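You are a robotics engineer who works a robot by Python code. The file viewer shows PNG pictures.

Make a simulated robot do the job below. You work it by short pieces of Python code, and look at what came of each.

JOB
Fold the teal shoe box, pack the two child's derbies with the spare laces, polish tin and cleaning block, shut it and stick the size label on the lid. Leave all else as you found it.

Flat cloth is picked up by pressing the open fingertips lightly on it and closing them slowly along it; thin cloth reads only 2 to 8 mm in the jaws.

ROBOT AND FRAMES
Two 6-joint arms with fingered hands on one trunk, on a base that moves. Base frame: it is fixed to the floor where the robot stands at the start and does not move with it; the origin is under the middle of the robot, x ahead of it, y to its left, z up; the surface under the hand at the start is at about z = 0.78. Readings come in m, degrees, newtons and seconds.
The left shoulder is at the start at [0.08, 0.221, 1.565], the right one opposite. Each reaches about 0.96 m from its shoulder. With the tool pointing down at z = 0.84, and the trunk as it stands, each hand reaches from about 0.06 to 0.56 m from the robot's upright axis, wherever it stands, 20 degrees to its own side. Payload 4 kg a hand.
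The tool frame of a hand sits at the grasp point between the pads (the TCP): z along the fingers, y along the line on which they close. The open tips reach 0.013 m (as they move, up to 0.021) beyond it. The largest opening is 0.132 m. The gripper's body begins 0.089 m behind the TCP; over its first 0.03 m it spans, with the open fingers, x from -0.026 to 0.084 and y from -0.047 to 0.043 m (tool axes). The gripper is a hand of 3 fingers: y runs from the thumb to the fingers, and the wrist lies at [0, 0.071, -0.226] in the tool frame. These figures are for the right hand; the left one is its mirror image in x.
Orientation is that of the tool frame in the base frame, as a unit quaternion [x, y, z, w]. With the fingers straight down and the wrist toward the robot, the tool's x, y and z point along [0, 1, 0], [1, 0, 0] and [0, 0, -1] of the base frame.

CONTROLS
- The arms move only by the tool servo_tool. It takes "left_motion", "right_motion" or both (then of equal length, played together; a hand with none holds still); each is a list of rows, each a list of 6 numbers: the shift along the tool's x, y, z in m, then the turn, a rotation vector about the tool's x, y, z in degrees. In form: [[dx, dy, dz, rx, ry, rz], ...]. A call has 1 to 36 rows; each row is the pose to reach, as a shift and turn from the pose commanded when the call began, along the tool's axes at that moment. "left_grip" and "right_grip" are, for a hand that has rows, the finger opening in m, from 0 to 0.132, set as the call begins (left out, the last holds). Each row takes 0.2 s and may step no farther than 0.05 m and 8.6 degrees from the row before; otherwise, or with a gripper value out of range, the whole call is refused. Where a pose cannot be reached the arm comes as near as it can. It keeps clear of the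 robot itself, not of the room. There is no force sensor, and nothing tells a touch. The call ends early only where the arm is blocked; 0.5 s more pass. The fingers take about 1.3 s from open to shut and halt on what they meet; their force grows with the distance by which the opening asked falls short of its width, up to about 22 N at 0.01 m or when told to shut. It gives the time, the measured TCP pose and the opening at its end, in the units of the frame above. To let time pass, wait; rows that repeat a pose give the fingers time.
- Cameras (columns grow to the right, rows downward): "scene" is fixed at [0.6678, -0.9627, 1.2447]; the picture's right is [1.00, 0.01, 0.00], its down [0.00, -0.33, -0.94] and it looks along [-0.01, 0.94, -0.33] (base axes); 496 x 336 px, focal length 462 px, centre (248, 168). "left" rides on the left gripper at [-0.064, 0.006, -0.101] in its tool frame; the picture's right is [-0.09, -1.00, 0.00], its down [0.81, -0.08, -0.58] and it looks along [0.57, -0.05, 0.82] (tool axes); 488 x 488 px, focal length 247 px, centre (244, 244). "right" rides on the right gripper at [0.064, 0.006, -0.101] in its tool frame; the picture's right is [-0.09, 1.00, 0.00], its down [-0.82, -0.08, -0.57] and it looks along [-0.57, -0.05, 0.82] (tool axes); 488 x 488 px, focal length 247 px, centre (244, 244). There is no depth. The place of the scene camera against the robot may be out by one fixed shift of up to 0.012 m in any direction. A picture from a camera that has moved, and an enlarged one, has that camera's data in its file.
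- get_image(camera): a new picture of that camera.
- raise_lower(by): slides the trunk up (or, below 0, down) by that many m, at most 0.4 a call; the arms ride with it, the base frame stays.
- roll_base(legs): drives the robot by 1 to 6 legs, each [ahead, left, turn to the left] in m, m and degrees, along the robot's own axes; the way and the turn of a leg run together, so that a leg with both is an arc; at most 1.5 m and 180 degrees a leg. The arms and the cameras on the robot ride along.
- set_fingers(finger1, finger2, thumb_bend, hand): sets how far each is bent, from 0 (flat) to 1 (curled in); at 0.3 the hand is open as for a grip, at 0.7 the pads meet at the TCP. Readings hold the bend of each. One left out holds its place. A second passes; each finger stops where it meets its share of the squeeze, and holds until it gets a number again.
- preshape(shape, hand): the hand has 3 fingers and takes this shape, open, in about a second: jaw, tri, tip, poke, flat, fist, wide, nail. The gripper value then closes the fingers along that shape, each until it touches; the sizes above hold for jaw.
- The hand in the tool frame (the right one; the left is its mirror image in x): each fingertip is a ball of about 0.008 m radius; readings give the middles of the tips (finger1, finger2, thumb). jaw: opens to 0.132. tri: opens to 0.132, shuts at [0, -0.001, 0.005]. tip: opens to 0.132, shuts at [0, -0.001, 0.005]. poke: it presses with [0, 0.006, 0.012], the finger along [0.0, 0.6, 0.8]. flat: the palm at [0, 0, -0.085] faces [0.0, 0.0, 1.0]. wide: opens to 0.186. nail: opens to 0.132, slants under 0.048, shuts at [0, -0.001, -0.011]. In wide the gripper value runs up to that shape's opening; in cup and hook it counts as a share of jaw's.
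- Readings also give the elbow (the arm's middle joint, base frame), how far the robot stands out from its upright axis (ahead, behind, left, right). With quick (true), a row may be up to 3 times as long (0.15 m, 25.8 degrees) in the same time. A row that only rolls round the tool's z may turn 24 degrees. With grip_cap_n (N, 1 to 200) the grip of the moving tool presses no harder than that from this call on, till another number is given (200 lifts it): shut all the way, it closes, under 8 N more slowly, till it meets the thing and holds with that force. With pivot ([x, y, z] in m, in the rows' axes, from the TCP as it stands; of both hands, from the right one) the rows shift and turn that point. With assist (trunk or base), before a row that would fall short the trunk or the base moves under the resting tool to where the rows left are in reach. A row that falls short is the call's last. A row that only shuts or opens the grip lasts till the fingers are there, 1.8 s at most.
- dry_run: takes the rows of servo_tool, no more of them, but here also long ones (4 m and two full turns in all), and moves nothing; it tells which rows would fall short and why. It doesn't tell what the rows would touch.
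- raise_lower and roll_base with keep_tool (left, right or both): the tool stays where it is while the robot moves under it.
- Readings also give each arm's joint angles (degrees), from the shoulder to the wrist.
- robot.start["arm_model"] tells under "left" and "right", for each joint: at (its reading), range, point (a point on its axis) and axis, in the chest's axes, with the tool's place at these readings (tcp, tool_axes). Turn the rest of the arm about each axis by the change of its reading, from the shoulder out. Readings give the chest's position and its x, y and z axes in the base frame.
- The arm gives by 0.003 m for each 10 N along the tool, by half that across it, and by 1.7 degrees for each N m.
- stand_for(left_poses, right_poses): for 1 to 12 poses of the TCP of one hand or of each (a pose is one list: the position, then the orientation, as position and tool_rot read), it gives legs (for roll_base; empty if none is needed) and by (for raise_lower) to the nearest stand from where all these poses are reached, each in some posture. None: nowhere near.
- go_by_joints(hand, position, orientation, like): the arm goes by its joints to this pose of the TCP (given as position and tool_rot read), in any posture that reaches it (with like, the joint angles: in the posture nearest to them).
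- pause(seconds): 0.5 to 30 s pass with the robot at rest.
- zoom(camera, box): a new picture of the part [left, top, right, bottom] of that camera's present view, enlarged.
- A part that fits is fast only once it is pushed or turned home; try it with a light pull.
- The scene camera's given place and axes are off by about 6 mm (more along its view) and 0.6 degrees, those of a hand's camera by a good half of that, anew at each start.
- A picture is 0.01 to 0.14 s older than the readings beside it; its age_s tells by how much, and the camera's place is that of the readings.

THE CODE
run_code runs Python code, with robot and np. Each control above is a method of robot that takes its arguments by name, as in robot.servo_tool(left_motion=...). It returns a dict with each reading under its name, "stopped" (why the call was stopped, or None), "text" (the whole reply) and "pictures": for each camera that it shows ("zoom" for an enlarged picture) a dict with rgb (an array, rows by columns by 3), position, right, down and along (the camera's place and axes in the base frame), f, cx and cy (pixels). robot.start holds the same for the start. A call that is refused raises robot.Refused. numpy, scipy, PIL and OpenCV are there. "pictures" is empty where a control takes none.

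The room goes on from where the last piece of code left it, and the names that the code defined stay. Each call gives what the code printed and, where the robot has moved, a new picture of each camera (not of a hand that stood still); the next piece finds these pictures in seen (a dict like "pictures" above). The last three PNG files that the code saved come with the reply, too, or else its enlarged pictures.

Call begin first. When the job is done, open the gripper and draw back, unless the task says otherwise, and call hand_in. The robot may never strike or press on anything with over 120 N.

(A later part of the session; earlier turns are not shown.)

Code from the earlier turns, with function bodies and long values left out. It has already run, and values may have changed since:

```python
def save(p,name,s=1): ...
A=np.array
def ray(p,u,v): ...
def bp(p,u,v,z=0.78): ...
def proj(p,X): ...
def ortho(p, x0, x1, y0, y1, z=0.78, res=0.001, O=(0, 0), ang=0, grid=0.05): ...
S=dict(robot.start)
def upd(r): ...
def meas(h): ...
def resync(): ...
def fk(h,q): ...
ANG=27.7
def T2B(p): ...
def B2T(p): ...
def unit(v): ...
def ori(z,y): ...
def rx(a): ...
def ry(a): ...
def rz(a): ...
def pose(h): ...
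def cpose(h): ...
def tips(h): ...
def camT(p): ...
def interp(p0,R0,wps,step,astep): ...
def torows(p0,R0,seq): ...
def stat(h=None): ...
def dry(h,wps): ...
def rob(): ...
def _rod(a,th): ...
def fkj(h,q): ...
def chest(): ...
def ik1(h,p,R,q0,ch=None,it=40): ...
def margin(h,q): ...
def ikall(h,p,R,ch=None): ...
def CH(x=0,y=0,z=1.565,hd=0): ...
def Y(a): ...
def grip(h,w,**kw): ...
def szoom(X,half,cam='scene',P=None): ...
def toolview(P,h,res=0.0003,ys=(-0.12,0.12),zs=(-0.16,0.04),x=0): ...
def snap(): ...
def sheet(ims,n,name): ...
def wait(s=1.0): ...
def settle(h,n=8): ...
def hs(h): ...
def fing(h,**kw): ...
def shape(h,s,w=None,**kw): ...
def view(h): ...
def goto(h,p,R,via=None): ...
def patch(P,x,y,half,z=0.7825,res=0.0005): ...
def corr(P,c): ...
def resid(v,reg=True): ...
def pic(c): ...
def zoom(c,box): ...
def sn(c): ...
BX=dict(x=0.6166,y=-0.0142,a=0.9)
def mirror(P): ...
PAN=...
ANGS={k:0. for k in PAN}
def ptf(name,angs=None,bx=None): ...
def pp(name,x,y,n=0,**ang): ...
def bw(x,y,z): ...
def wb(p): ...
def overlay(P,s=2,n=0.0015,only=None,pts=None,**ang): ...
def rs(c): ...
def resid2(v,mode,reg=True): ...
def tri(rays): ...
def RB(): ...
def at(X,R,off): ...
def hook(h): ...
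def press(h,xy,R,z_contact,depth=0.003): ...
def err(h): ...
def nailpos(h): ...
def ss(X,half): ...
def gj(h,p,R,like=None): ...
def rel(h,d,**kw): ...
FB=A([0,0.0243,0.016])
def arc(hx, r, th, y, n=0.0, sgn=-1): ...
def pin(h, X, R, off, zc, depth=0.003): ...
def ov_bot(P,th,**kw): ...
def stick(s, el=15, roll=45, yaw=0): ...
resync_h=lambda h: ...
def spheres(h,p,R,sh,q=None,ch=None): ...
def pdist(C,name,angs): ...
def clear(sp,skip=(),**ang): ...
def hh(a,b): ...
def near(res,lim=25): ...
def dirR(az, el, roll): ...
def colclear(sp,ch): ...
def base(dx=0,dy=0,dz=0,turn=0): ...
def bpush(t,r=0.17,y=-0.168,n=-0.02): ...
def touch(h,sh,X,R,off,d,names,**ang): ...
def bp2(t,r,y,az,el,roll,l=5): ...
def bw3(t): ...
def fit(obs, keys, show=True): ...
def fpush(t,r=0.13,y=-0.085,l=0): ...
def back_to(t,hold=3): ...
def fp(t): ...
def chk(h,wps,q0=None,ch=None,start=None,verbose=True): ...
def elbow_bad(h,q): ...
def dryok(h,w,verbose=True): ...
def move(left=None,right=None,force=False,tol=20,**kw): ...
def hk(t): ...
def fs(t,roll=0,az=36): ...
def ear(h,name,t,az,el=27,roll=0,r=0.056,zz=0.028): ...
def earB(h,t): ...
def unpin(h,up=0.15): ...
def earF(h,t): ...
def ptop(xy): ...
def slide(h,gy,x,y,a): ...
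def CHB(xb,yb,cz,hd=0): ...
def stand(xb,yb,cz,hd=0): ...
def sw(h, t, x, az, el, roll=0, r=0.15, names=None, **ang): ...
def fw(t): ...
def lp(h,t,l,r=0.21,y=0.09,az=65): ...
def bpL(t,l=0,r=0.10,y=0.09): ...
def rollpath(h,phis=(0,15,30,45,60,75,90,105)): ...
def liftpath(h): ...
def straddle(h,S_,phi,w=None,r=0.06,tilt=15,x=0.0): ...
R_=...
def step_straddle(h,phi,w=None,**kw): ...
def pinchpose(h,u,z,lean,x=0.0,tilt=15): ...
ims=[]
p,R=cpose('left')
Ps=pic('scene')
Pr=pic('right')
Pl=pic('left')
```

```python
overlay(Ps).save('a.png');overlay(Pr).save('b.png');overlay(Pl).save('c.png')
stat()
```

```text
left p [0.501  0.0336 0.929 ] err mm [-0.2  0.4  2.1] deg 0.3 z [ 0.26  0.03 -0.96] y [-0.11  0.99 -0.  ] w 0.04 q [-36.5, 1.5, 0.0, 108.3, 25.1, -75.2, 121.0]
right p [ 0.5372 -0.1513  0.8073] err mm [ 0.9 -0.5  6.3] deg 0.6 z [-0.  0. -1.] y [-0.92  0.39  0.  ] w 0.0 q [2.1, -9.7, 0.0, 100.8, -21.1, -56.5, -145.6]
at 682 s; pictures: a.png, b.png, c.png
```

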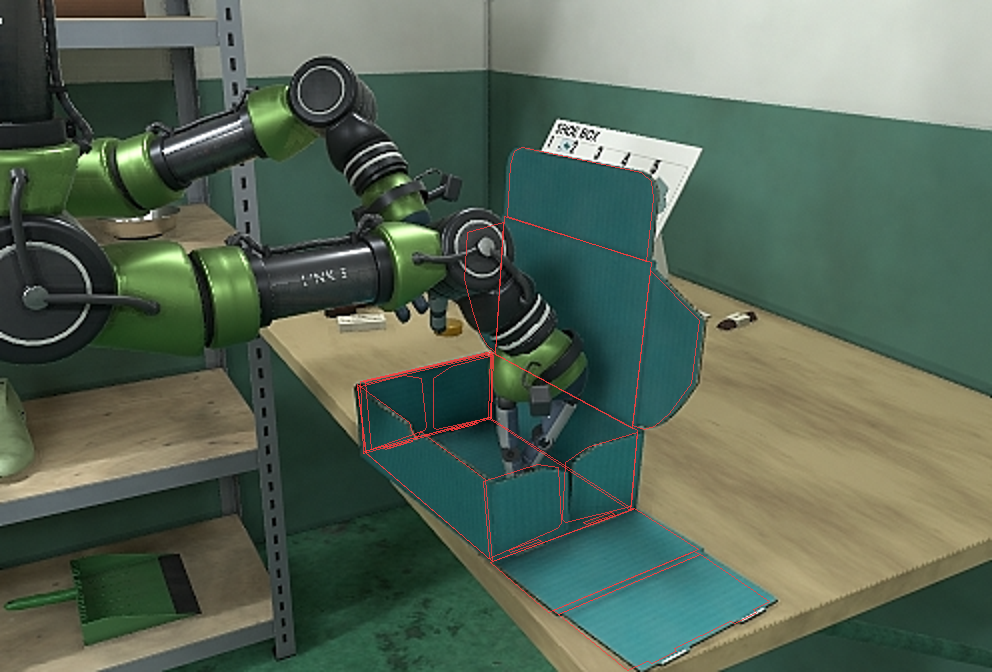

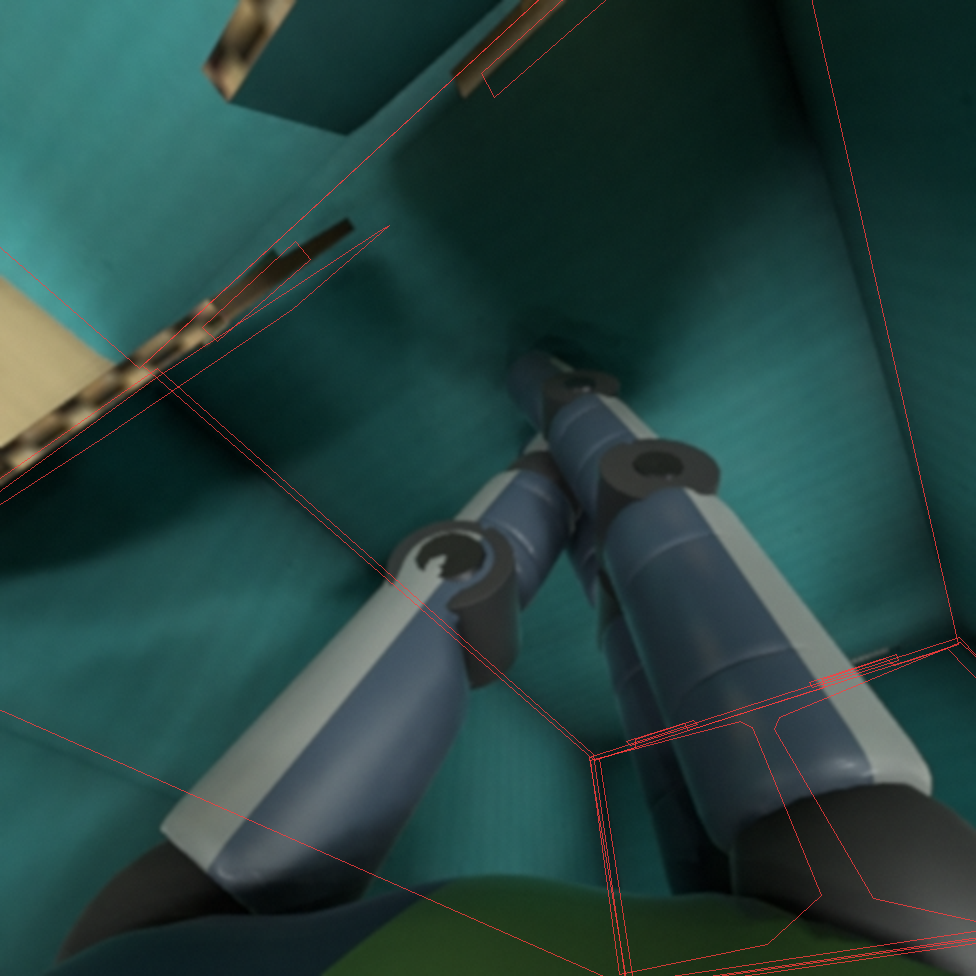

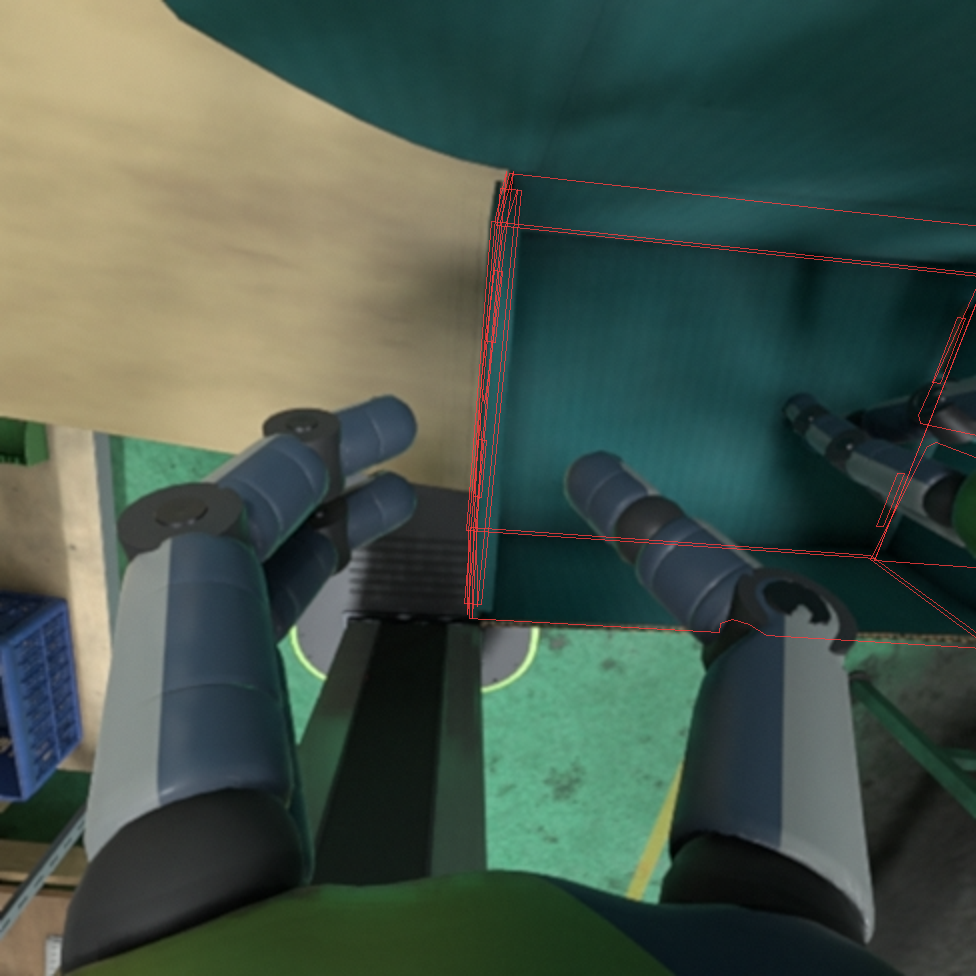

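```python
print(bp(Pl,425,340,0.0), bp(Pl,400,300,0.0))
unpin('right',0.16)
wait(1)
Z1=szoom(bw(0,0.12,0.04),0.13)
Pl=pic('left');Pr=pic('right')
sheet([overlay(Z1,only=['bot']),overlay(Pr,only=['bot'])],2,'a.png')
print({k:S[k] for k in S if 'stand' in k or 'robot' in k})
```

```text
[-0.1756 -1.1311  0.    ] [ 0.0342 -0.8914  0.    ]
{'robot x, y, heading': [0.1638, -0.2076, 35.1], 'stands out': [0.504, 0.29, 0.32, 0.346]}
at 686 s; pictures: scene, right, a.png
```

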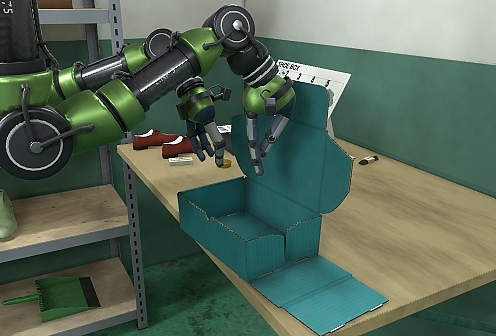

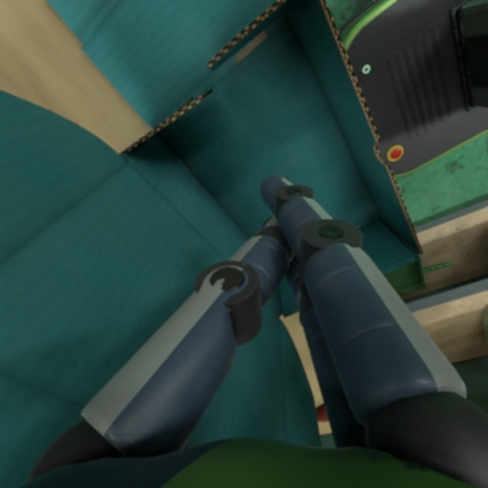

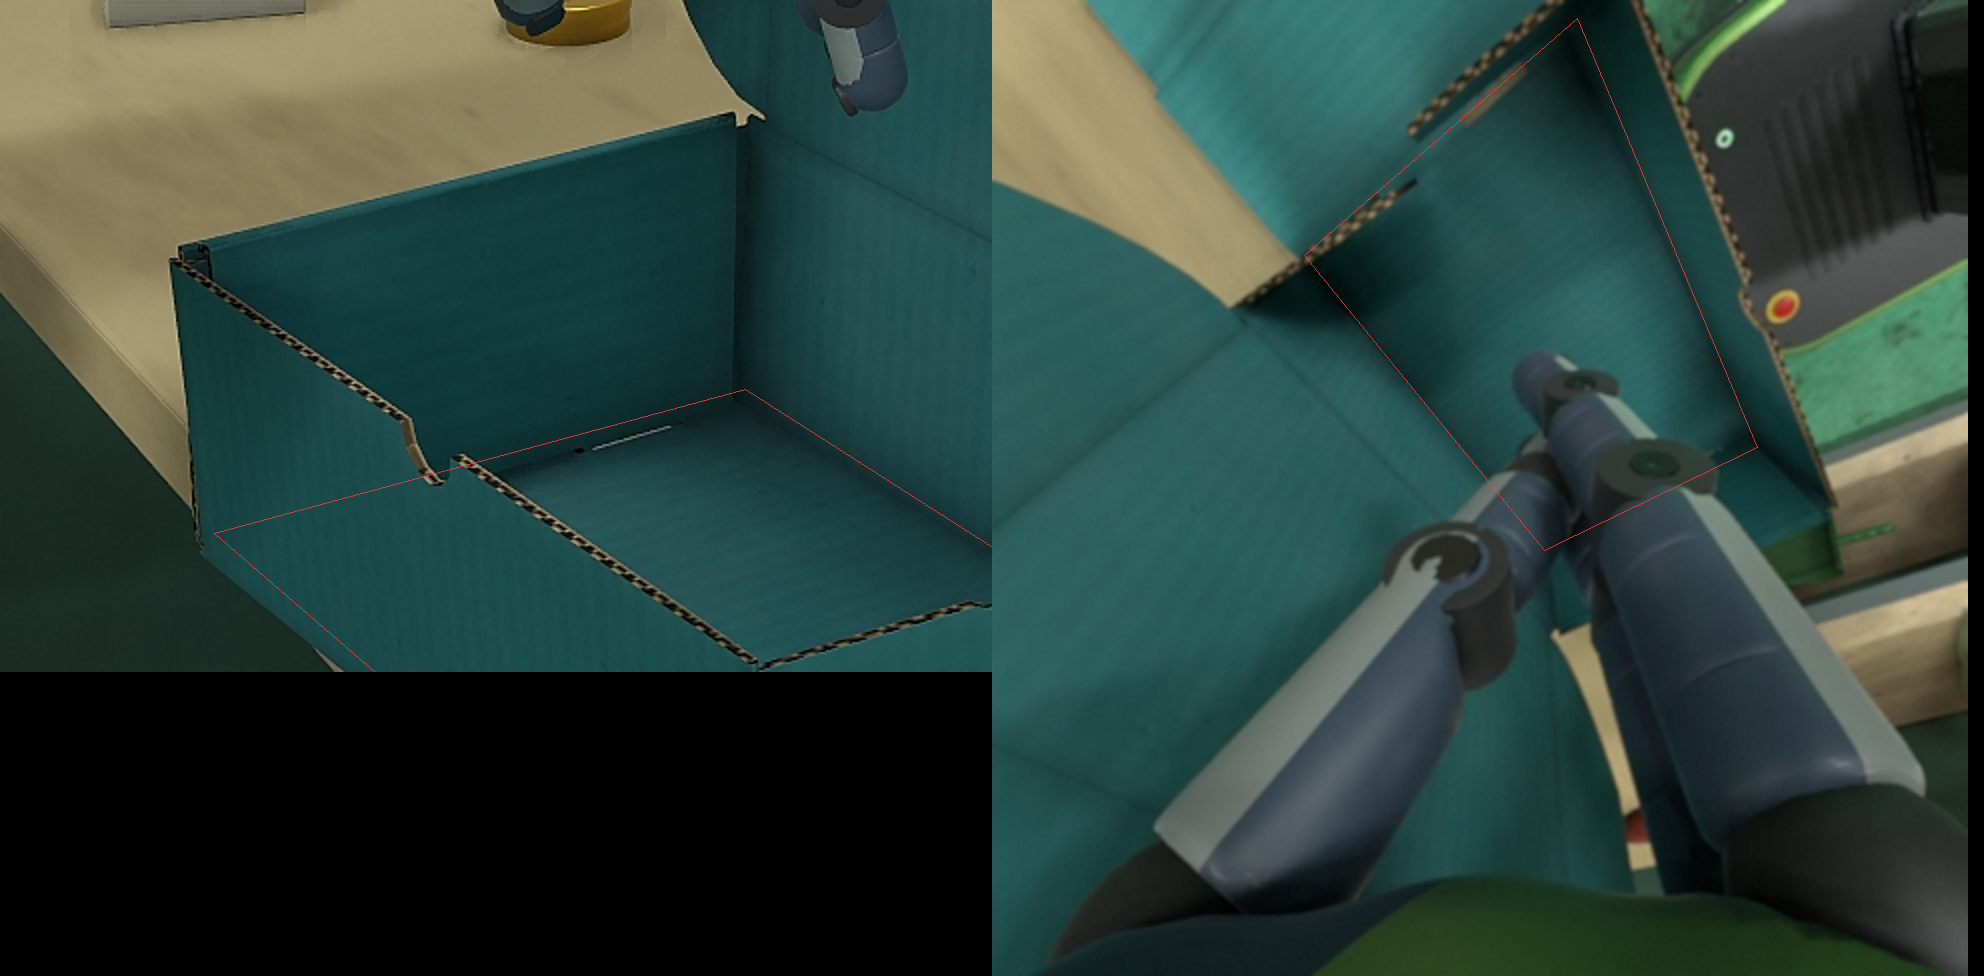

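```python
rel('right',[-0.06,-0.02,0.03],quiet=True)
p0,R0=pinchpose('left',0.123,0.045,0)
move(left=[(p0+A([0,0,0.06]),R0),(p0,R0)],step=0.02,quiet=True)
grip('left',0.0,grip_cap_n=15); hs('left')
BX.update(x=0.5155,y=-0.0909,a=-7.5)
p1,R1=pinchpose('left',0.123,0.045,0)
move(left=(p1,R1),step=0.005,astep=1.5,track=True)
wait(0.5)
overlay(pic('scene')).save('a.png');overlay(pic('left')).save('b.png')
```

```text
left [[-0.0108, 0.0088, 0.0051], [0.0119, 0.0081, 0.0055], [-0.0001, -0.0117, 0.003]] [0.7, 0.7, 0.67] 0.007
left p [0.53   0.0326 0.83  ] err mm [-0.6  1.4  1.1] deg 0.4 z [ 0.26 -0.03 -0.97] y [0.13 0.99 0.01] w 0.0066 q [-32.0, 5.5, 0.0, 87.2, 35.8, -69.7, 96.2]
at 695 s; pictures: scene, right, left, a.png, b.png
```

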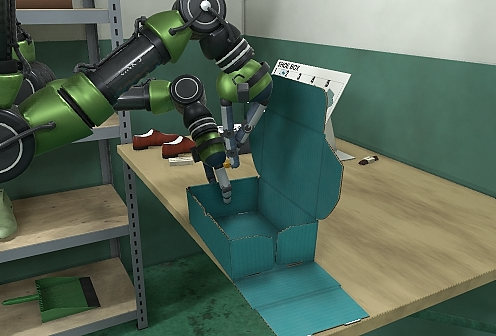

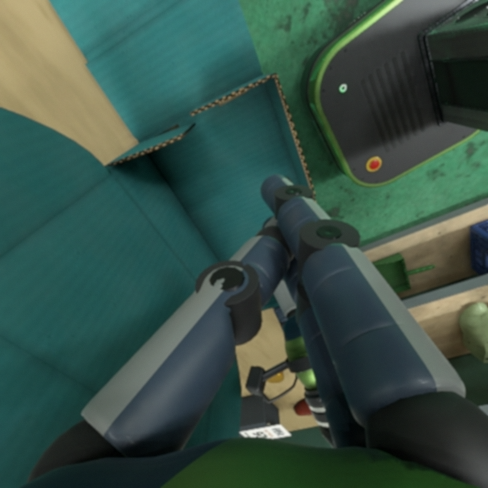

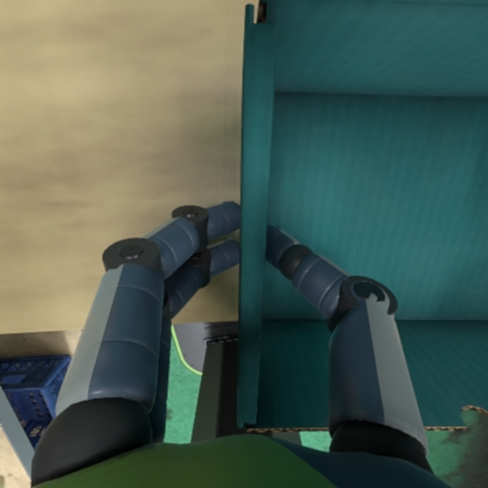

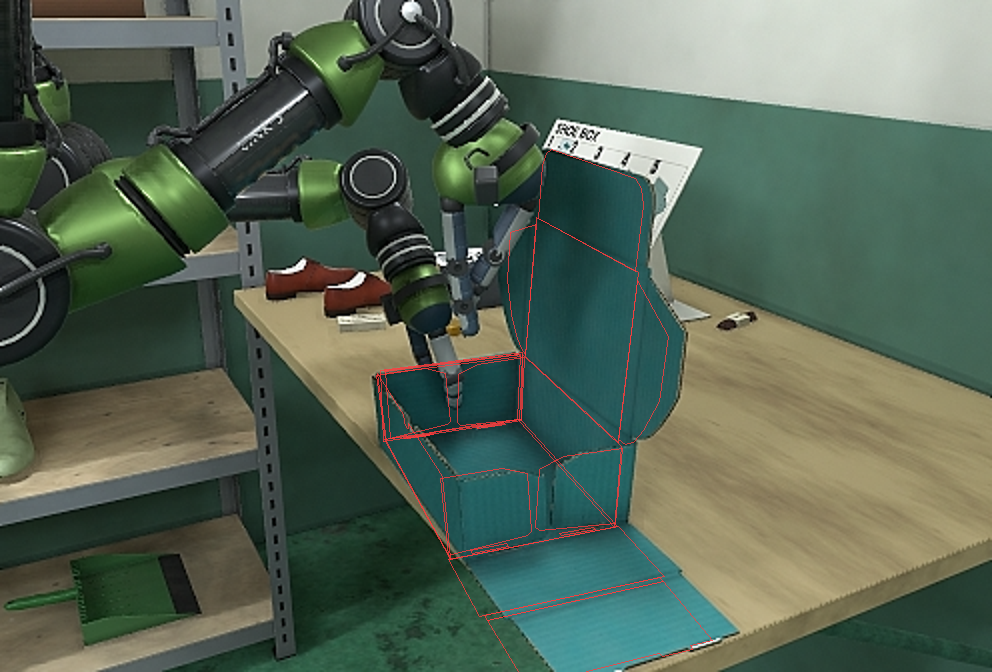

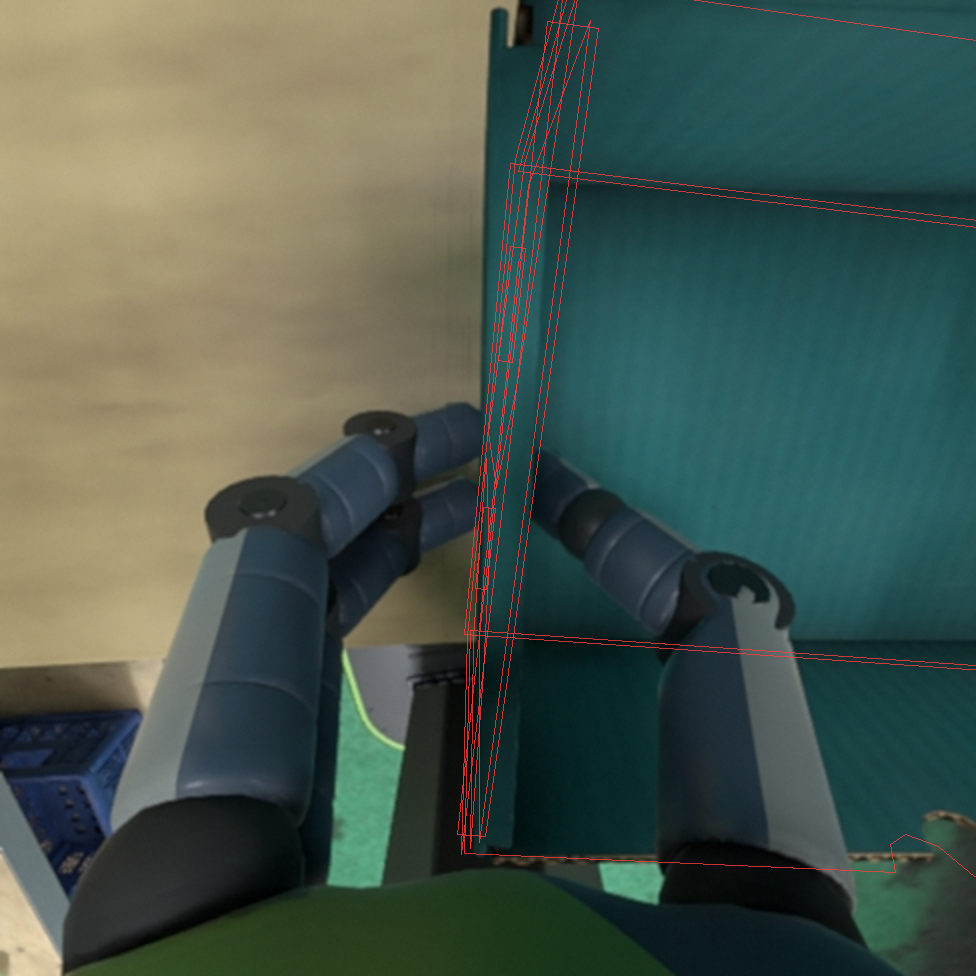

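```python
p,R=cpose('left')
move(left=(p+A([0.003,0,0]),rz(-4.5)*R),step=0.005,astep=1.0,track=True)
wait(0.5)
grip('left',0.04,grip_cap_n=200); wait(0.5)
p,R=cpose('left')
move(left=(p+A([-0.01,0,0.1]),R),step=0.02,quiet=True)
Ps=pic('scene');Pl=pic('left');Pr=pic('right')
overlay(Ps).save('a.png');overlay(Pl).save('b.png');overlay(Pr).save('c.png')
```

```text
left p [0.5351 0.0322 0.8287] err mm [ 1.5  1.  -0.2] deg 0.3 z [ 0.25 -0.05 -0.97] y [0.21 0.98 0.  ] w 0.0067 q [-31.0, 6.8, 0.0, 85.7, 37.7, -72.9, 91.1]
at 700 s; pictures: scene, left, a.png, b.png, c.png
```

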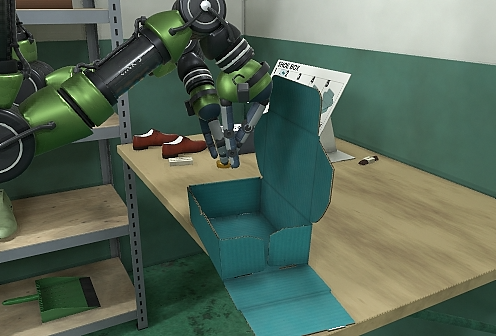

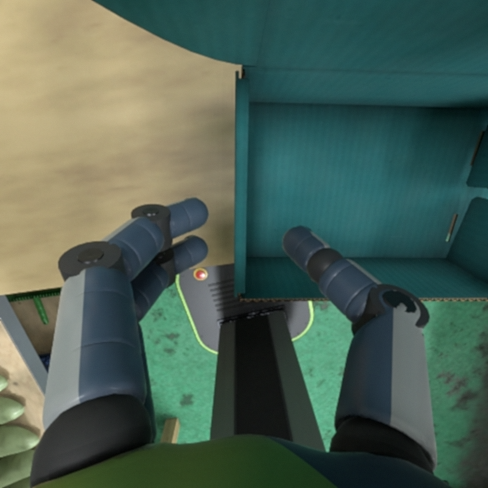

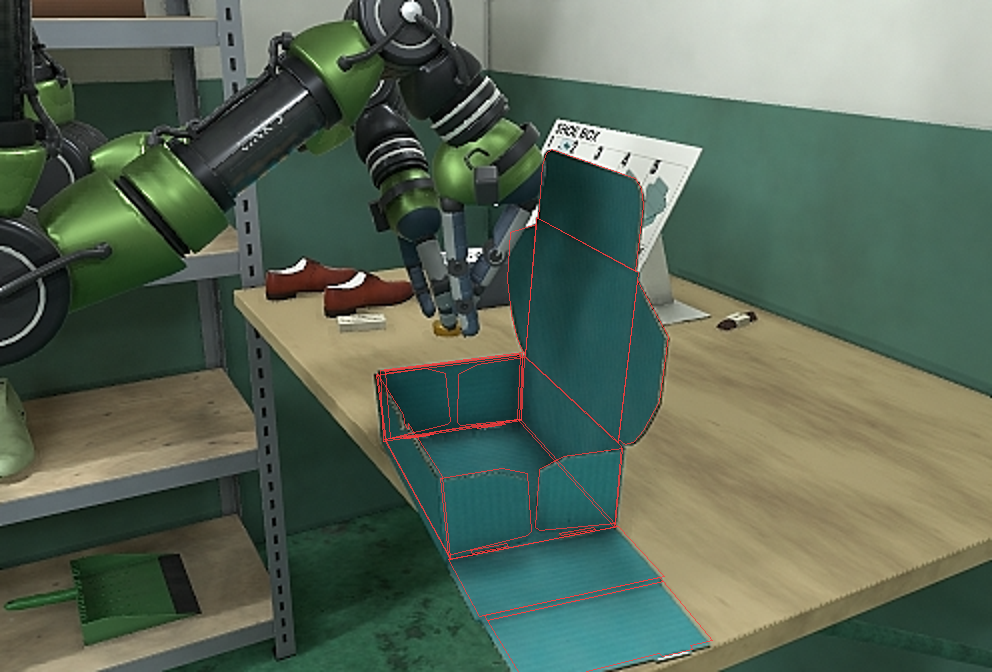

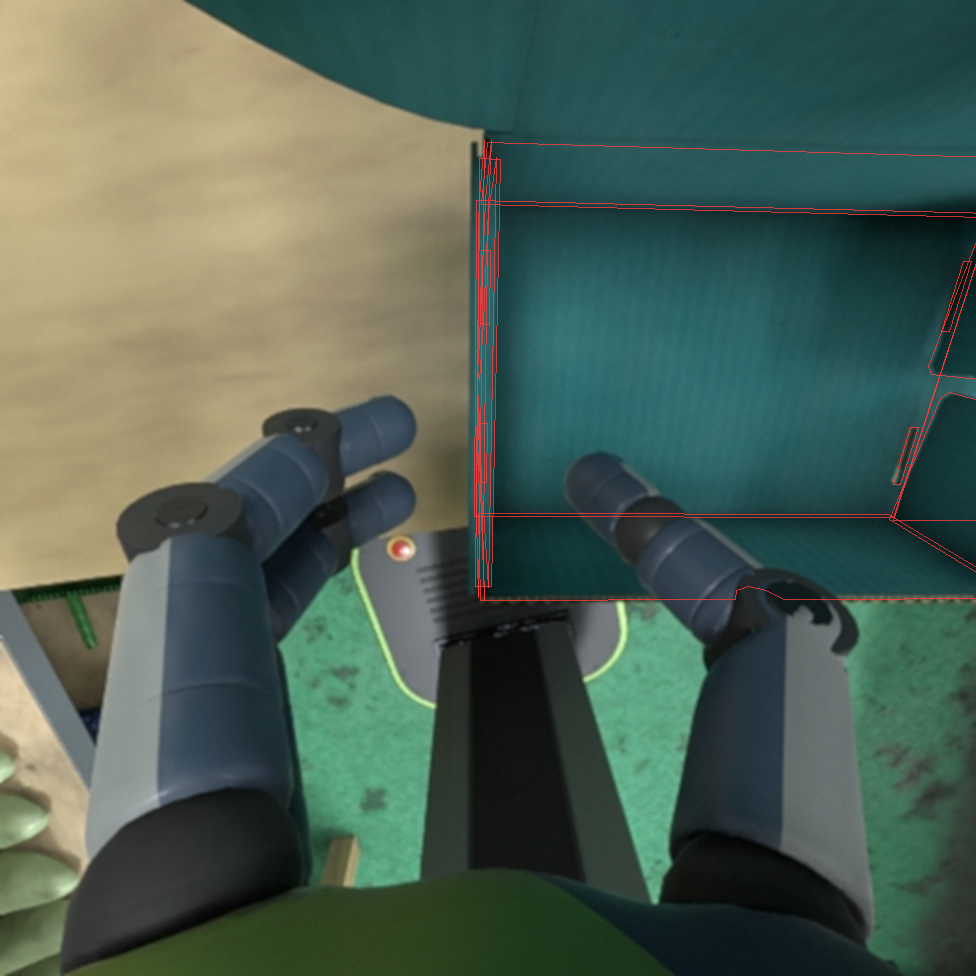

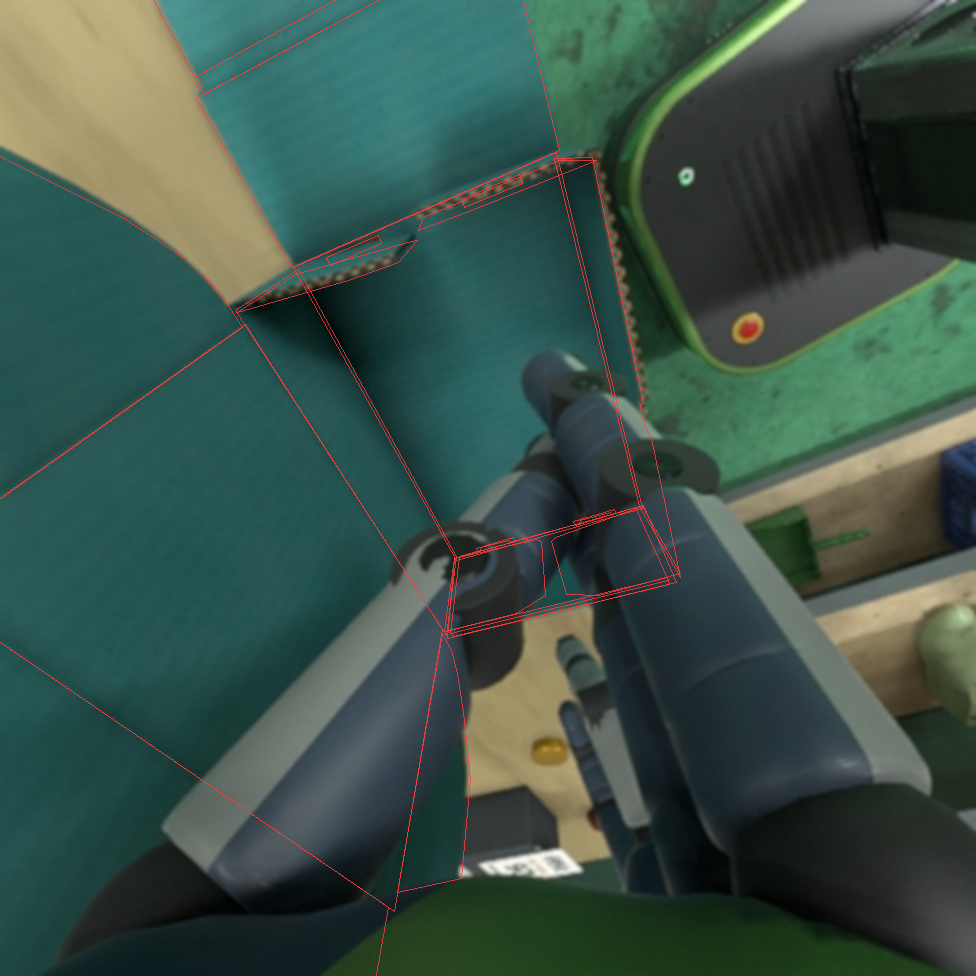

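```python
for k in ['SR','spR','IR','fR','eBR','eFR','lid','tuck','F','B']:
    print(k,np.round(A(PAN[k][3]),4).tolist() if k!='fR' else np.round(A(PAN[k][3])[::2],4).tolist())
def edgepts(n,step=0.004,**ang):
    poly=A(PAN[n][3]); R,t=ptf(n,{**ANGS,**ang}); o=[]
    for a,b in zip(poly,np.roll(poly,-1,0)):
        m=max(2,int(np.linalg.norm(b-a)/step)+1)
        for s in np.linspace(0,1,m): o.append(R@A([*(a+(b-a)*s),0.0])+t)
    return A(o)
for fr in (6,0):
  for t in (40,50,60,70,80,90):
    an={**ANGS,'SR':t,'fR':fr}
    print(fr,t,[round(float(pdist(edgepts(n,SR=t),'fR',an).min())*1000,1) for n in('SR','IR')])
```

```text
SR [[-0.083, -0.127], [0.083, -0.127], [0.083, -0.212], [-0.083, -0.212]]
spR [[-0.0785, -0.212], [0.0785, -0.212], [0.0785, -0.219], [-0.0785, -0.219]]
IR [[-0.0785, -0.219], [0.0785, -0.219], [0.076, -0.2995], [0.057, -0.2995], [0.056, -0.303], [0.031, -0.303], [0.03, -0.2995], [-0.03, -0.2995], [-0.031, -0.303], [-0.056, -0.303], [-0.057, -0.2995], [-0.076, -0.2995]]
fR [[0.168, -0.1175], [0.18, -0.15], [0.236, -0.191], [0.318, -0.1175]]
eBR [[0.0845, -0.1245], [0.0845, -0.1985], [0.088, -0.2025], [0.147, -0.2025], [0.158, -0.18], [0.162, -0.1245]]
eFR [[-0.0845, -0.1245], [-0.0845, -0.1985], [-0.088, -0.2025], [-0.147, -0.2025], [-0.158, -0.18], [-0.162, -0.1245]]
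lid [[0.165, -0.1175], [0.165, 0.1175], [0.325, 0.1175], [0.325, -0.1175]]
tuck [[0.325, -0.112], [0.325, 0.112], [0.382, 0.112], [0.396, 0.106], [0.402, 0.092], [0.402, -0.092], [0.396, -0.106], [0.382, -0.112]]
F [[-0.0815, -0.1245], [-0.0815, 0.1245], [-0.164, 0.1245], [-0.164, 0.011], [-0.157, 0.007], [-0.154, 0.0], [-0.157, -0.007], [-0.164, -0.011], [-0.164, -0.1245]]
B [[0.0815, -0.1245], [0.0815, 0.1245], [0.165, 0.1245], [0.165, -0.1245]]
6 40 [59.7, 60.7]
6 50 [45.0, 44.0]
6 60 [30.6, 21.8]
6 70 [18.0, 3.2]
6 80 [7.3, 2.8]
6 90 [1.9, 4.2]
0 40 [59.4, 60.7]
0 50 [44.7, 44.4]
0 60 [30.4, 24.1]
0 70 [17.9, 8.3]
0 80 [7.4, 5.6]
0 90 [2.2, 5.2]
at 700 s; pictures: none, as the robot has not moved
```

```python
def rframe():
    x,y,h_=S['robot x, y, heading']; return B2T([x,y,0]),rz(h_-ANG)
o,Rr=rframe()
pl,Rl=cpose('left'); 
move(left=[(pl+A([-0.05,0.03,0.06]),Rl),(o+Rr.apply([0.37,0.25,1.0]),Rr*Y(150)),(o+Rr.apply([0.36,0.25,1.0]),Rr*Y(-150))],quiet=True)
shape('left','flat')
pr,R_=cpose('right')
move(right=(o+Rr.apply([0.37,-0.17,1.0]),R_),quiet=True)
stat()
stand(-0.44,-0.205,1.44)
stat()
```

```text
left FAIL wp 2 at [0.3783 0.347  1.    ] q [  8. -20.   0. 142.   5. -83. 172.] jump 5 
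Traceback (most recent call last):
  File "code122", line 5, in <module>
    move(left=[(pl+A([-0.05,0.03,0.06]),Rl),(o+Rr.apply([0.37,0.25,1.0]),Rr*Y(150)),(o+Rr.apply([0.36,0.25,1.0]),Rr*Y(-150))],quiet=True)
    ~~~~^^^^^^^^^^^^^^^^^^^^^^^^^^^^^^^^^^^^^^^^^^^^^^^^^^^^^^^^^^^^^^^^^^^^^^^^^^^^^^^^^^^^^^^^^^^^^^^^^^^^^^^^^^^^^^^^^^^^^^^^^^^^^^^^^
  File "code71", line 17, in move
    chk(h,w); raise RuntimeError('path not reachable')
              ^^^^^^^^^^^^^^^^^^^^^^^^^^^^^^^^^^^^^^^^
RuntimeError: path not reachable
at 700 s; pictures: none, as the robot has not moved
```

```python
pl,Rl=cpose('left'); 
move(left=[(pl+A([-0.05,0.03,0.06]),Rl),(o+Rr.apply([0.38,0.25,0.98]),Rr*Y(160))],quiet=True)
shape('left','flat')
pr,R_=cpose('right')
move(right=(o+Rr.apply([0.38,-0.17,0.99]),R_),quiet=True)
stat()
stand(-0.44,-0.205,1.44)
stat()
```

```text
left [[-0.0111, 0.0222, 0.0154], [0.0123, 0.024, 0.0164], [0.0004, 0.0207, 0.0025]] [0.57, 0.56, 0.02] 0.0
left p [0.392  0.3485 0.9798] err mm [-1.2 -0.4 -0.2] deg 0.2 z [-0.  0. -1.] y [-0.98  0.22  0.  ] w 0.0 q [12.3, -18.4, 0.0, 137.7, 20.0, -84.2, 152.3]
right p [ 0.4476 -0.0687  0.99  ] err mm [ 0.4 -1.1  0. ] deg 0.3 z [ 0. -0. -1.] y [-0.92  0.38 -0.  ] w 0.0 q [-19.2, -15.0, 0.0, 136.8, -29.3, -92.5, -140.1]
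None
robot T [ 0.0492 -0.2301] -8.099999999999998 chest z 1.4392
left p [ 0.4588 -0.0371  0.9801] err mm [0. 0. 0.] deg 0.0 z [ 0. -0. -1.] y [-0.89  0.46  0.  ] w 0.0 q [12.3, -18.4, 0.0, 137.8, 19.9, -84.1, 152.3]
right p [ 0.4034 -0.455   0.9904] err mm [0. 0. 0.] deg 0.0 z [ 0. -0. -1.] y [-0.79  0.61 -0.  ] w 0.0 q [-19.1, -14.9, 0.0, 136.9, -29.0, -92.6, -140.2]
at 709 s; pictures: scene, right, left
```

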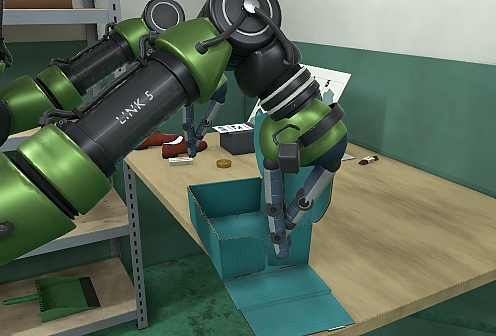

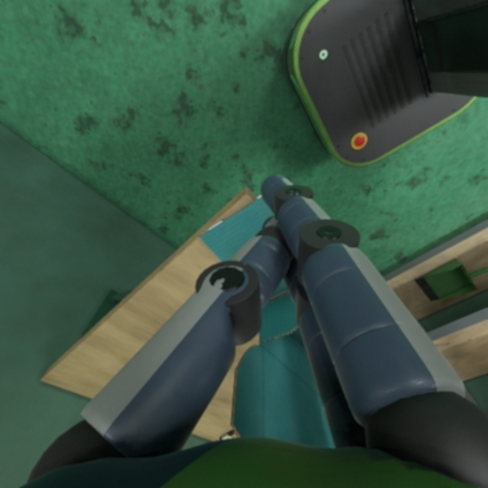

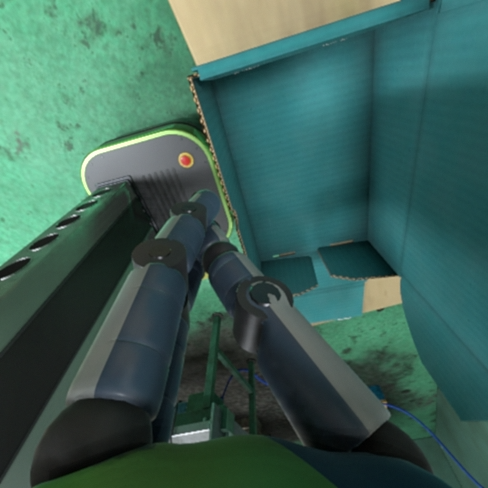

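```python
Rpin=RB()*Y(-150); X=bw(-0.008,0.05,0)
w=at([X[0],X[1],0.785],Rpin,FB)
print(clear(spheres('left',*w,'flat')))
wp=[at([X[0]-0.01,X[1],0.93],RB()*Y(175),FB),at([X[0],X[1],0.88],Rpin,FB),w]
print(chk('left',wp)[0])
move(left=wp[:2],quiet=True)
pin('left',X,Rpin,FB,0.791,0.006)
Pl=pic('left');Ps=pic('scene')
overlay(Pl).save('a.png')
print(FB, tips('right'))
```

```text
{'finger': (17, 'bot'), 'tip': (-6, 'bot'), 'thumb': (8, 'bot'), 'palm': (28, 'lid'), 'cuff': (35, 'lid'), 'cam': (20, 'IL'), 'wrist': (83, 'lid')}
left FAIL wp 1 at [ 0.5293 -0.0431  0.9377] q [  6. -10.   0. 123.   3. -73. 172.] jump 4 
False
left FAIL wp 1 at [ 0.5293 -0.0431  0.9377] q [  6. -10.   0. 123.   3. -73. 172.] jump 4 
Traceback (most recent call last):
  File "code124", line 6, in <module>
    move(left=wp[:2],quiet=True)
    ~~~~^^^^^^^^^^^^^^^^^^^^^^^^
  File "code71", line 17, in move
    chk(h,w); raise RuntimeError('path not reachable')
              ^^^^^^^^^^^^^^^^^^^^^^^^^^^^^^^^^^^^^^^^
RuntimeError: path not reachable
at 709 s; pictures: none, as the robot has not moved
```

```python
Rpin=RB()*Y(160); X=bw(-0.008,0.05,0)
w=at([X[0],X[1],0.785],Rpin,FB)
print(clear(spheres('left',*w,'flat')))
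wp=[at([X[0],X[1],0.90],Rpin,FB),w]
print(chk('left',wp)[0])
move(left=wp[:1],quiet=True)
pin('left',X,Rpin,FB,0.791,0.006)
Pl=pic('left');Ps=pic('scene')
overlay(Pl).save('a.png')
print(FB, tips('right')); stat()
```

```text
{'finger': (17, 'bot'), 'tip': (-6, 'bot'), 'thumb': (8, 'bot'), 'palm': (25, 'lid'), 'cuff': (33, 'lid'), 'cam': (22, 'spL'), 'wrist': (86, 'lid')}
left ok margin 14 [  9. -10.   0. 100.  22. -56. 145.]
True
left pin err [ 1.  -0.5  5.8] [0.7906 0.7906 0.8056]
[0.     0.0243 0.016 ] [[ 0.3819 -0.4553  0.9741]
 [ 0.3969 -0.4356  0.9745]
 [ 0.3851 -0.4422  0.9878]]
left p [ 0.5366 -0.052   0.8068] err mm [ 1.  -0.5  5.8] deg 0.4 z [-0.01  0.   -1.  ] y [-0.89  0.46  0.01] w 0.0 q [8.5, -10.0, 0.0, 101.2, 21.0, -56.9, 145.7]
right p [ 0.4019 -0.4555  0.9896] err mm [-1.5 -0.5 -0.8] deg 0.0 z [ 0. -0. -1.] y [-0.79  0.61 -0.  ] w 0.0 q [-19.1, -15.0, 0.0, 136.8, -29.0, -92.5, -140.2]
at 714 s; pictures: scene, left, a.png
```

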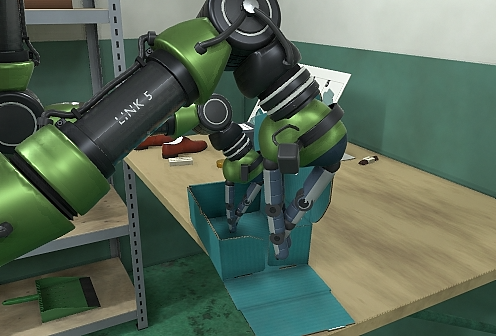

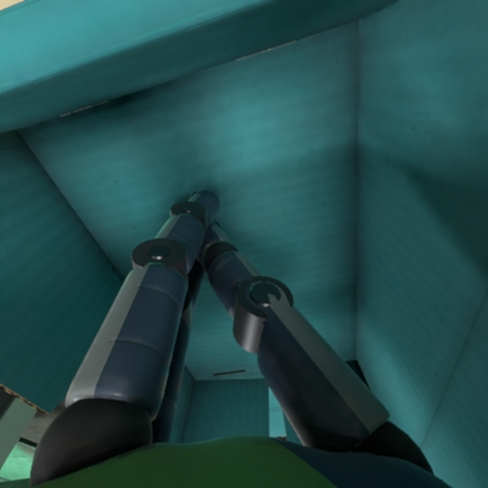

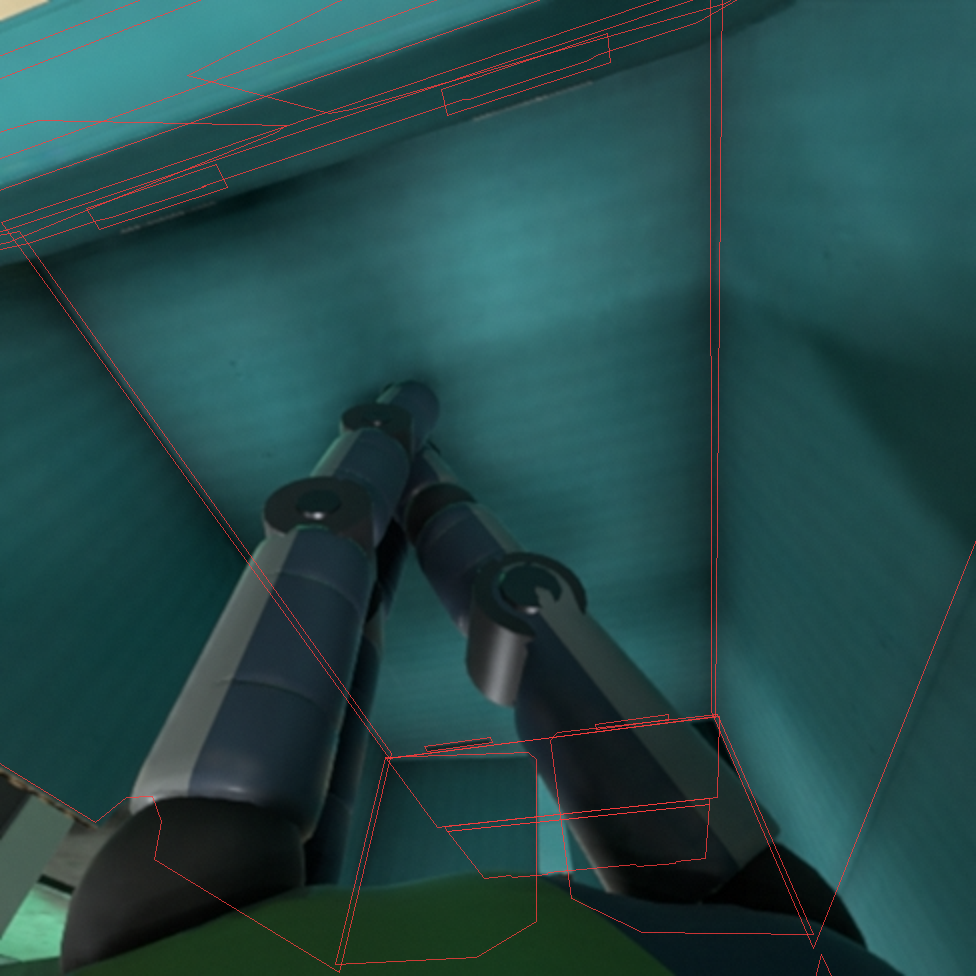

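```python
def earn(t,R_,r=0.055,zz=0.066):
    X=pp('eBR',0.0815+zz,-0.1245-r,0,eBR=t); n=ptf('eBR',{**ANGS,'eBR':t})[0][:,2]
    return touch('right','flat',X,R_,FB,-n,['eBR'],eBR=t)
for R_ in (RB()*ry(-15)*Y(90),RB()*ry(-15)*rx(-10)*Y(90),RB()*ry(-15)*Y(120)):
  for t in(110,96,80):
    w=earn(t,R_); print(t,wb(w[0]+R_.apply(FB)).round(3),clear(spheres('right',*w,'flat'),eBR=t), chk('right',[(w[0]+A([0,0,0.08]),R_),w],verbose=False)[0])
def flapn(t,R_,**k):
    X=pp('fR',0.24,-0.175,0,fR=t,**k); n=ptf('fR',{**ANGS,'fR':t,**k})[0][:,2]
    return touch('right','flat',X,R_,FB,-n,['fR'],fR=t,**k)
R2=dirR(25,25,0)
for t in(20,6,-14):
    w=flapn(t,R2); print(t,wb(w[0]+R2.apply(FB)).round(3),clear(spheres('right',*w,'flat'),fR=t))
```

```text
110 [ 0.036 -0.094  0.069] {'finger': (7, 'eBR'), 'tip': (-1, 'eBR'), 'thumb': (-1, 'eBR'), 'palm': (57, 'fR'), 'cuff': (54, 'fR'), 'cam': (68, 'eFR'), 'wrist': (64, 'tuck')} False
96 [ 0.03  -0.108  0.069] {'finger': (9, 'eBR'), 'tip': (1, 'eBR'), 'thumb': (-1, 'eBR'), 'palm': (62, 'fR'), 'cuff': (59, 'fR'), 'cam': (67, 'eFR'), 'wrist': (70, 'tuck')} False
80 [ 0.028 -0.123  0.069] {'finger': (9, 'eBR'), 'tip': (0, 'eBR'), 'thumb': (1, 'eBR'), 'palm': (63, 'fR'), 'cuff': (60, 'fR'), 'cam': (69, 'F'), 'wrist': (73, 'tuck')} False
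110 [ 0.036 -0.094  0.069] {'finger': (9, 'eBR'), 'tip': (-1, 'eBR'), 'thumb': (2, 'eBR'), 'palm': (60, 'lid'), 'cuff': (55, 'lid'), 'cam': (70, 'F'), 'wrist': (61, 'tuck')} False
96 [ 0.03  -0.109  0.069] {'finger': (11, 'eBR'), 'tip': (0, 'eBR'), 'thumb': (1, 'eBR'), 'palm': (66, 'lid'), 'cuff': (62, 'lid'), 'cam': (69, 'F'), 'wrist': (67, 'tuck')} False
80 [ 0.028 -0.123  0.069] {'finger': (12, 'eBR'), 'tip': (0, 'eBR'), 'thumb': (3, 'eBR'), 'palm': (67, 'fR'), 'cuff': (63, 'fR'), 'cam': (68, 'F'), 'wrist': (69, 'tuck')} False
110 [ 0.038 -0.089  0.069] {'finger': (6, 'eBR'), 'tip': (0, 'eBR'), 'thumb': (6, 'eBR'), 'palm': (37, 'fR'), 'cuff': (41, 'lid'), 'cam': (73, 'eFR'), 'wrist': (85, 'tuck')} True
96 [ 0.031 -0.103  0.069] {'finger': (8, 'eBR'), 'tip': (0, 'eBR'), 'thumb': (4, 'eBR'), 'palm': (43, 'fR'), 'cuff': (48, 'fR'), 'cam': (76, 'eFR'), 'wrist': (92, 'tuck')} True
80 [ 0.027 -0.121  0.069] {'finger': (10, 'eBR'), 'tip': (0, 'eBR'), 'thumb': (3, 'eBR'), 'palm': (44, 'fR'), 'cuff': (49, 'fR'), 'cam': (83, 'eFR'), 'wrist': (95, 'tuck')} True
20 [ 0.054 -0.166  0.162] {'finger': (14, 'fR'), 'tip': (-1, 'fR'), 'thumb': (17, 'fR'), 'palm': (102, 'fR'), 'cuff': (111, 'fR'), 'cam': (98, 'F'), 'wrist': (164, 'fR')}
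6 [ 0.069 -0.173  0.161] {'finger': (17, 'fR'), 'tip': (0, 'fR'), 'thumb': (17, 'fR'), 'palm': (106, 'fR'), 'cuff': (114, 'fR'), 'cam': (101, 'eFR'), 'wrist': (168, 'fR')}
-14 [ 0.093 -0.176  0.16 ] {'finger': (19, 'fR'), 'tip': (-1, 'fR'), 'thumb': (15, 'fR'), 'palm': (108, 'fR'), 'cuff': (117, 'fR'), 'cam': (100, 'eFR'), 'wrist': (170, 'fR')}
at 714 s; pictures: none, as the robot has not moved
```

```python
from scipy.spatial.transform import Slerp, Rotation as Rot
def interp(w0,w1,n):
    sl=Slerp([0,1],Rot.concatenate([w0[1],w1[1]]))
    return [(w0[0]+(w1[0]-w0[0])*t,sl(t)) for t in np.linspace(0,1,n+1)[1:]]
def pclear(h,wps,sh,osh=None,start=None,skip=(),**ang):
    w0=start or pose(h); oh='left' if h=='right' else 'right'
    so=spheres(oh,*pose(oh),osh) if osh else None
    for k,w in enumerate(wps):
        n=max(1,int(max(np.linalg.norm(w[0]-w0[0])/0.02,np.degrees((w[1]*w0[1].inv()).magnitude())/8))); best=(1e9,);bh=(1e9,)
        for x in interp(w0,w,n):
            sp=spheres(h,*x,sh); c=clear(sp,skip=skip,**ang); t=min(c,key=lambda t:c[t][0])
            if c[t][0]<best[0]: best=(*c[t],t)
            if so: bh=min(bh,hh(sp,so))
        print(' wp',k,best,bh if so else '')
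        w0=w
R1=RB()*ry(-15)*Y(120)
w0=earn(112,R1); up=(w0[0]+A([0,0,0.06])+RB().apply([-0.015,0,0]),R1)
via=(up[0]+RB().apply([-0.06,-0.1,0.03]),R1)
pclear('right',[via,up,w0],'flat','flat')
print(chk('right',[via,up,w0,earn(96,R1),earn(80,R1)])[0])
```

```text
wp 0 (88, 'eFR', 'tip') (140, 'wrist', 'wrist')
 wp 1 (44, 'lid', 'tip') (33, 'wrist', 'wrist')
 wp 2 (16, 'eBR', 'tip') (0, 'wrist', 'wrist')
Traceback (most recent call last):
  File "code127", line 20, in <module>
    print(chk('right',[via,up,w0,earn(96,R1),earn(80,R1)])[0])
          ~~~^^^^^^^^^^^^^^^^^^^^^^^^^^^^^^^^^^^^^^^^^^^^^
  File "code69", line 10, in chk
    for p,R in interp(p0,R0,[w],0.03,6):
               ~~~~~~^^^^^^^^^^^^^^^^^^
TypeError: interp() takes 3 positional arguments but 5 were given
at 714 s; pictures: none, as the robot has not moved
```

```python
import linecache
_ip2=interp
for k in list(linecache.cache):
    if k.startswith('code'):
        L=linecache.getlines(k)
        for i,l in enumerate(L):
            if l.startswith('def interp(') or l.startswith('def _move(') or (l.startswith('def move(') and k=='code1'):
                j=i+1
                while j<len(L) and (L[j].startswith(' ') or L[j].strip()==''): j+=1
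                print(k); print(''.join(L[i:j]))
```

```text
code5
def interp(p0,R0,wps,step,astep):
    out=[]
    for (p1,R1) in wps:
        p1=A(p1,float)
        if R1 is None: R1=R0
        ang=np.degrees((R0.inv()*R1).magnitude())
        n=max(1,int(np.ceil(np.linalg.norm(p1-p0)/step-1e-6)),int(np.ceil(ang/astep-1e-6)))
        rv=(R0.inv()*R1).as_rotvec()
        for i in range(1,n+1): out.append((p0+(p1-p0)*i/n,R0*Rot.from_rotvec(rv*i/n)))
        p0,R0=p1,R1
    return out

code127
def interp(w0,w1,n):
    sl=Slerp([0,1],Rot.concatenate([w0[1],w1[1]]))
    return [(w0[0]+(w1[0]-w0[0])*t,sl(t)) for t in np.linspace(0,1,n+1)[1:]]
at 714 s; pictures: none, as the robot has not moved
```

```python
def interp(p0,R0,wps,step,astep):
    out=[]
    for (p1,R1) in wps:
        p1=A(p1,float)
        if R1 is None: R1=R0
        ang=np.degrees((R0.inv()*R1).magnitude())
        n=max(1,int(np.ceil(np.linalg.norm(p1-p0)/step-1e-6)),int(np.ceil(ang/astep-1e-6)))
        rv=(R0.inv()*R1).as_rotvec()
        for i in range(1,n+1): out.append((p0+(p1-p0)*i/n,R0*Rot.from_rotvec(rv*i/n)))
        p0,R0=p1,R1
    return out
def pclear(h,wps,sh,osh=None,start=None,skip=(),**ang):
    w0=start or pose(h); oh='left' if h=='right' else 'right'
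    so=spheres(oh,*pose(oh),osh) if osh else None
    for k,w in enumerate(wps):
        best=(1e9,);bh=(1e9,)
        for x in interp(*w0,[w],0.02,8):
            sp=spheres(h,*x,sh); c=clear(sp,skip=skip,**ang); t=min(c,key=lambda t:c[t][0])
            if c[t][0]<best[0]: best=(*c[t],t)
            if so: bh=min(bh,hh(sp,so))
        print(' wp',k,best,bh if so else '')
        w0=w
R1=RB()*ry(-15)*rx(12)*Y(120)
w0=earn(112,R1); up=(w0[0]+A([0,0,0.06])+RB().apply([-0.015,0,0]),R1)
via=(up[0]+RB().apply([-0.06,-0.1,0.03]),R1)
pclear('right',[via,up,w0],'flat','flat')
print(chk('right',[via,up,w0,earn(96,R1),earn(80,R1)])[0])
for t in(112,96,80):
    w=earn(t,R1); print(t,wb(w[0]+R1.apply(FB)).round(3),clear(spheres('right',*w,'flat'),eBR=t))
```

```text
wp 0 (88, 'eFR', 'tip') (176, 'tip', 'cuff')
 wp 1 (43, 'lid', 'tip') (73, 'wrist', 'wrist')
 wp 2 (16, 'eBR', 'finger') (48, 'wrist', 'wrist')
right ok margin 13 [-44.   6.   0.  91. -40. -89. -74.]
True
112 [ 0.04  -0.085  0.069] {'finger': (3, 'eBR'), 'tip': (-1, 'eBR'), 'thumb': (4, 'eBR'), 'palm': (29, 'fR'), 'cuff': (34, 'fR'), 'cam': (66, 'eFR'), 'wrist': (83, 'tuck')}
96 [ 0.031 -0.102  0.069] {'finger': (5, 'eBR'), 'tip': (0, 'eBR'), 'thumb': (2, 'eBR'), 'palm': (36, 'fR'), 'cuff': (42, 'fR'), 'cam': (74, 'eFR'), 'wrist': (93, 'tuck')}
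80 [ 0.027 -0.121  0.069] {'finger': (6, 'eBR'), 'tip': (-1, 'eBR'), 'thumb': (0, 'eBR'), 'palm': (38, 'fR'), 'cuff': (43, 'fR'), 'cam': (87, 'eFR'), 'wrist': (98, 'tuck')}
at 714 s; pictures: none, as the robot has not moved
```

```python
move(right=[via,up,w0],quiet=True)
move(right=[earn(96,R1),earn(81,R1)],step=0.006,quiet=True)
wait(1.5)
overlay(pic('right')).save('a.png')
move(right=[earn(100,R1),earn(110,R1),up],step=0.01,quiet=True)
wait(1)
Pr=pic('right');overlay(Pr,eBR=90).save('b.png')
```

```text
at 725 s; pictures: scene, right, a.png, b.png
```

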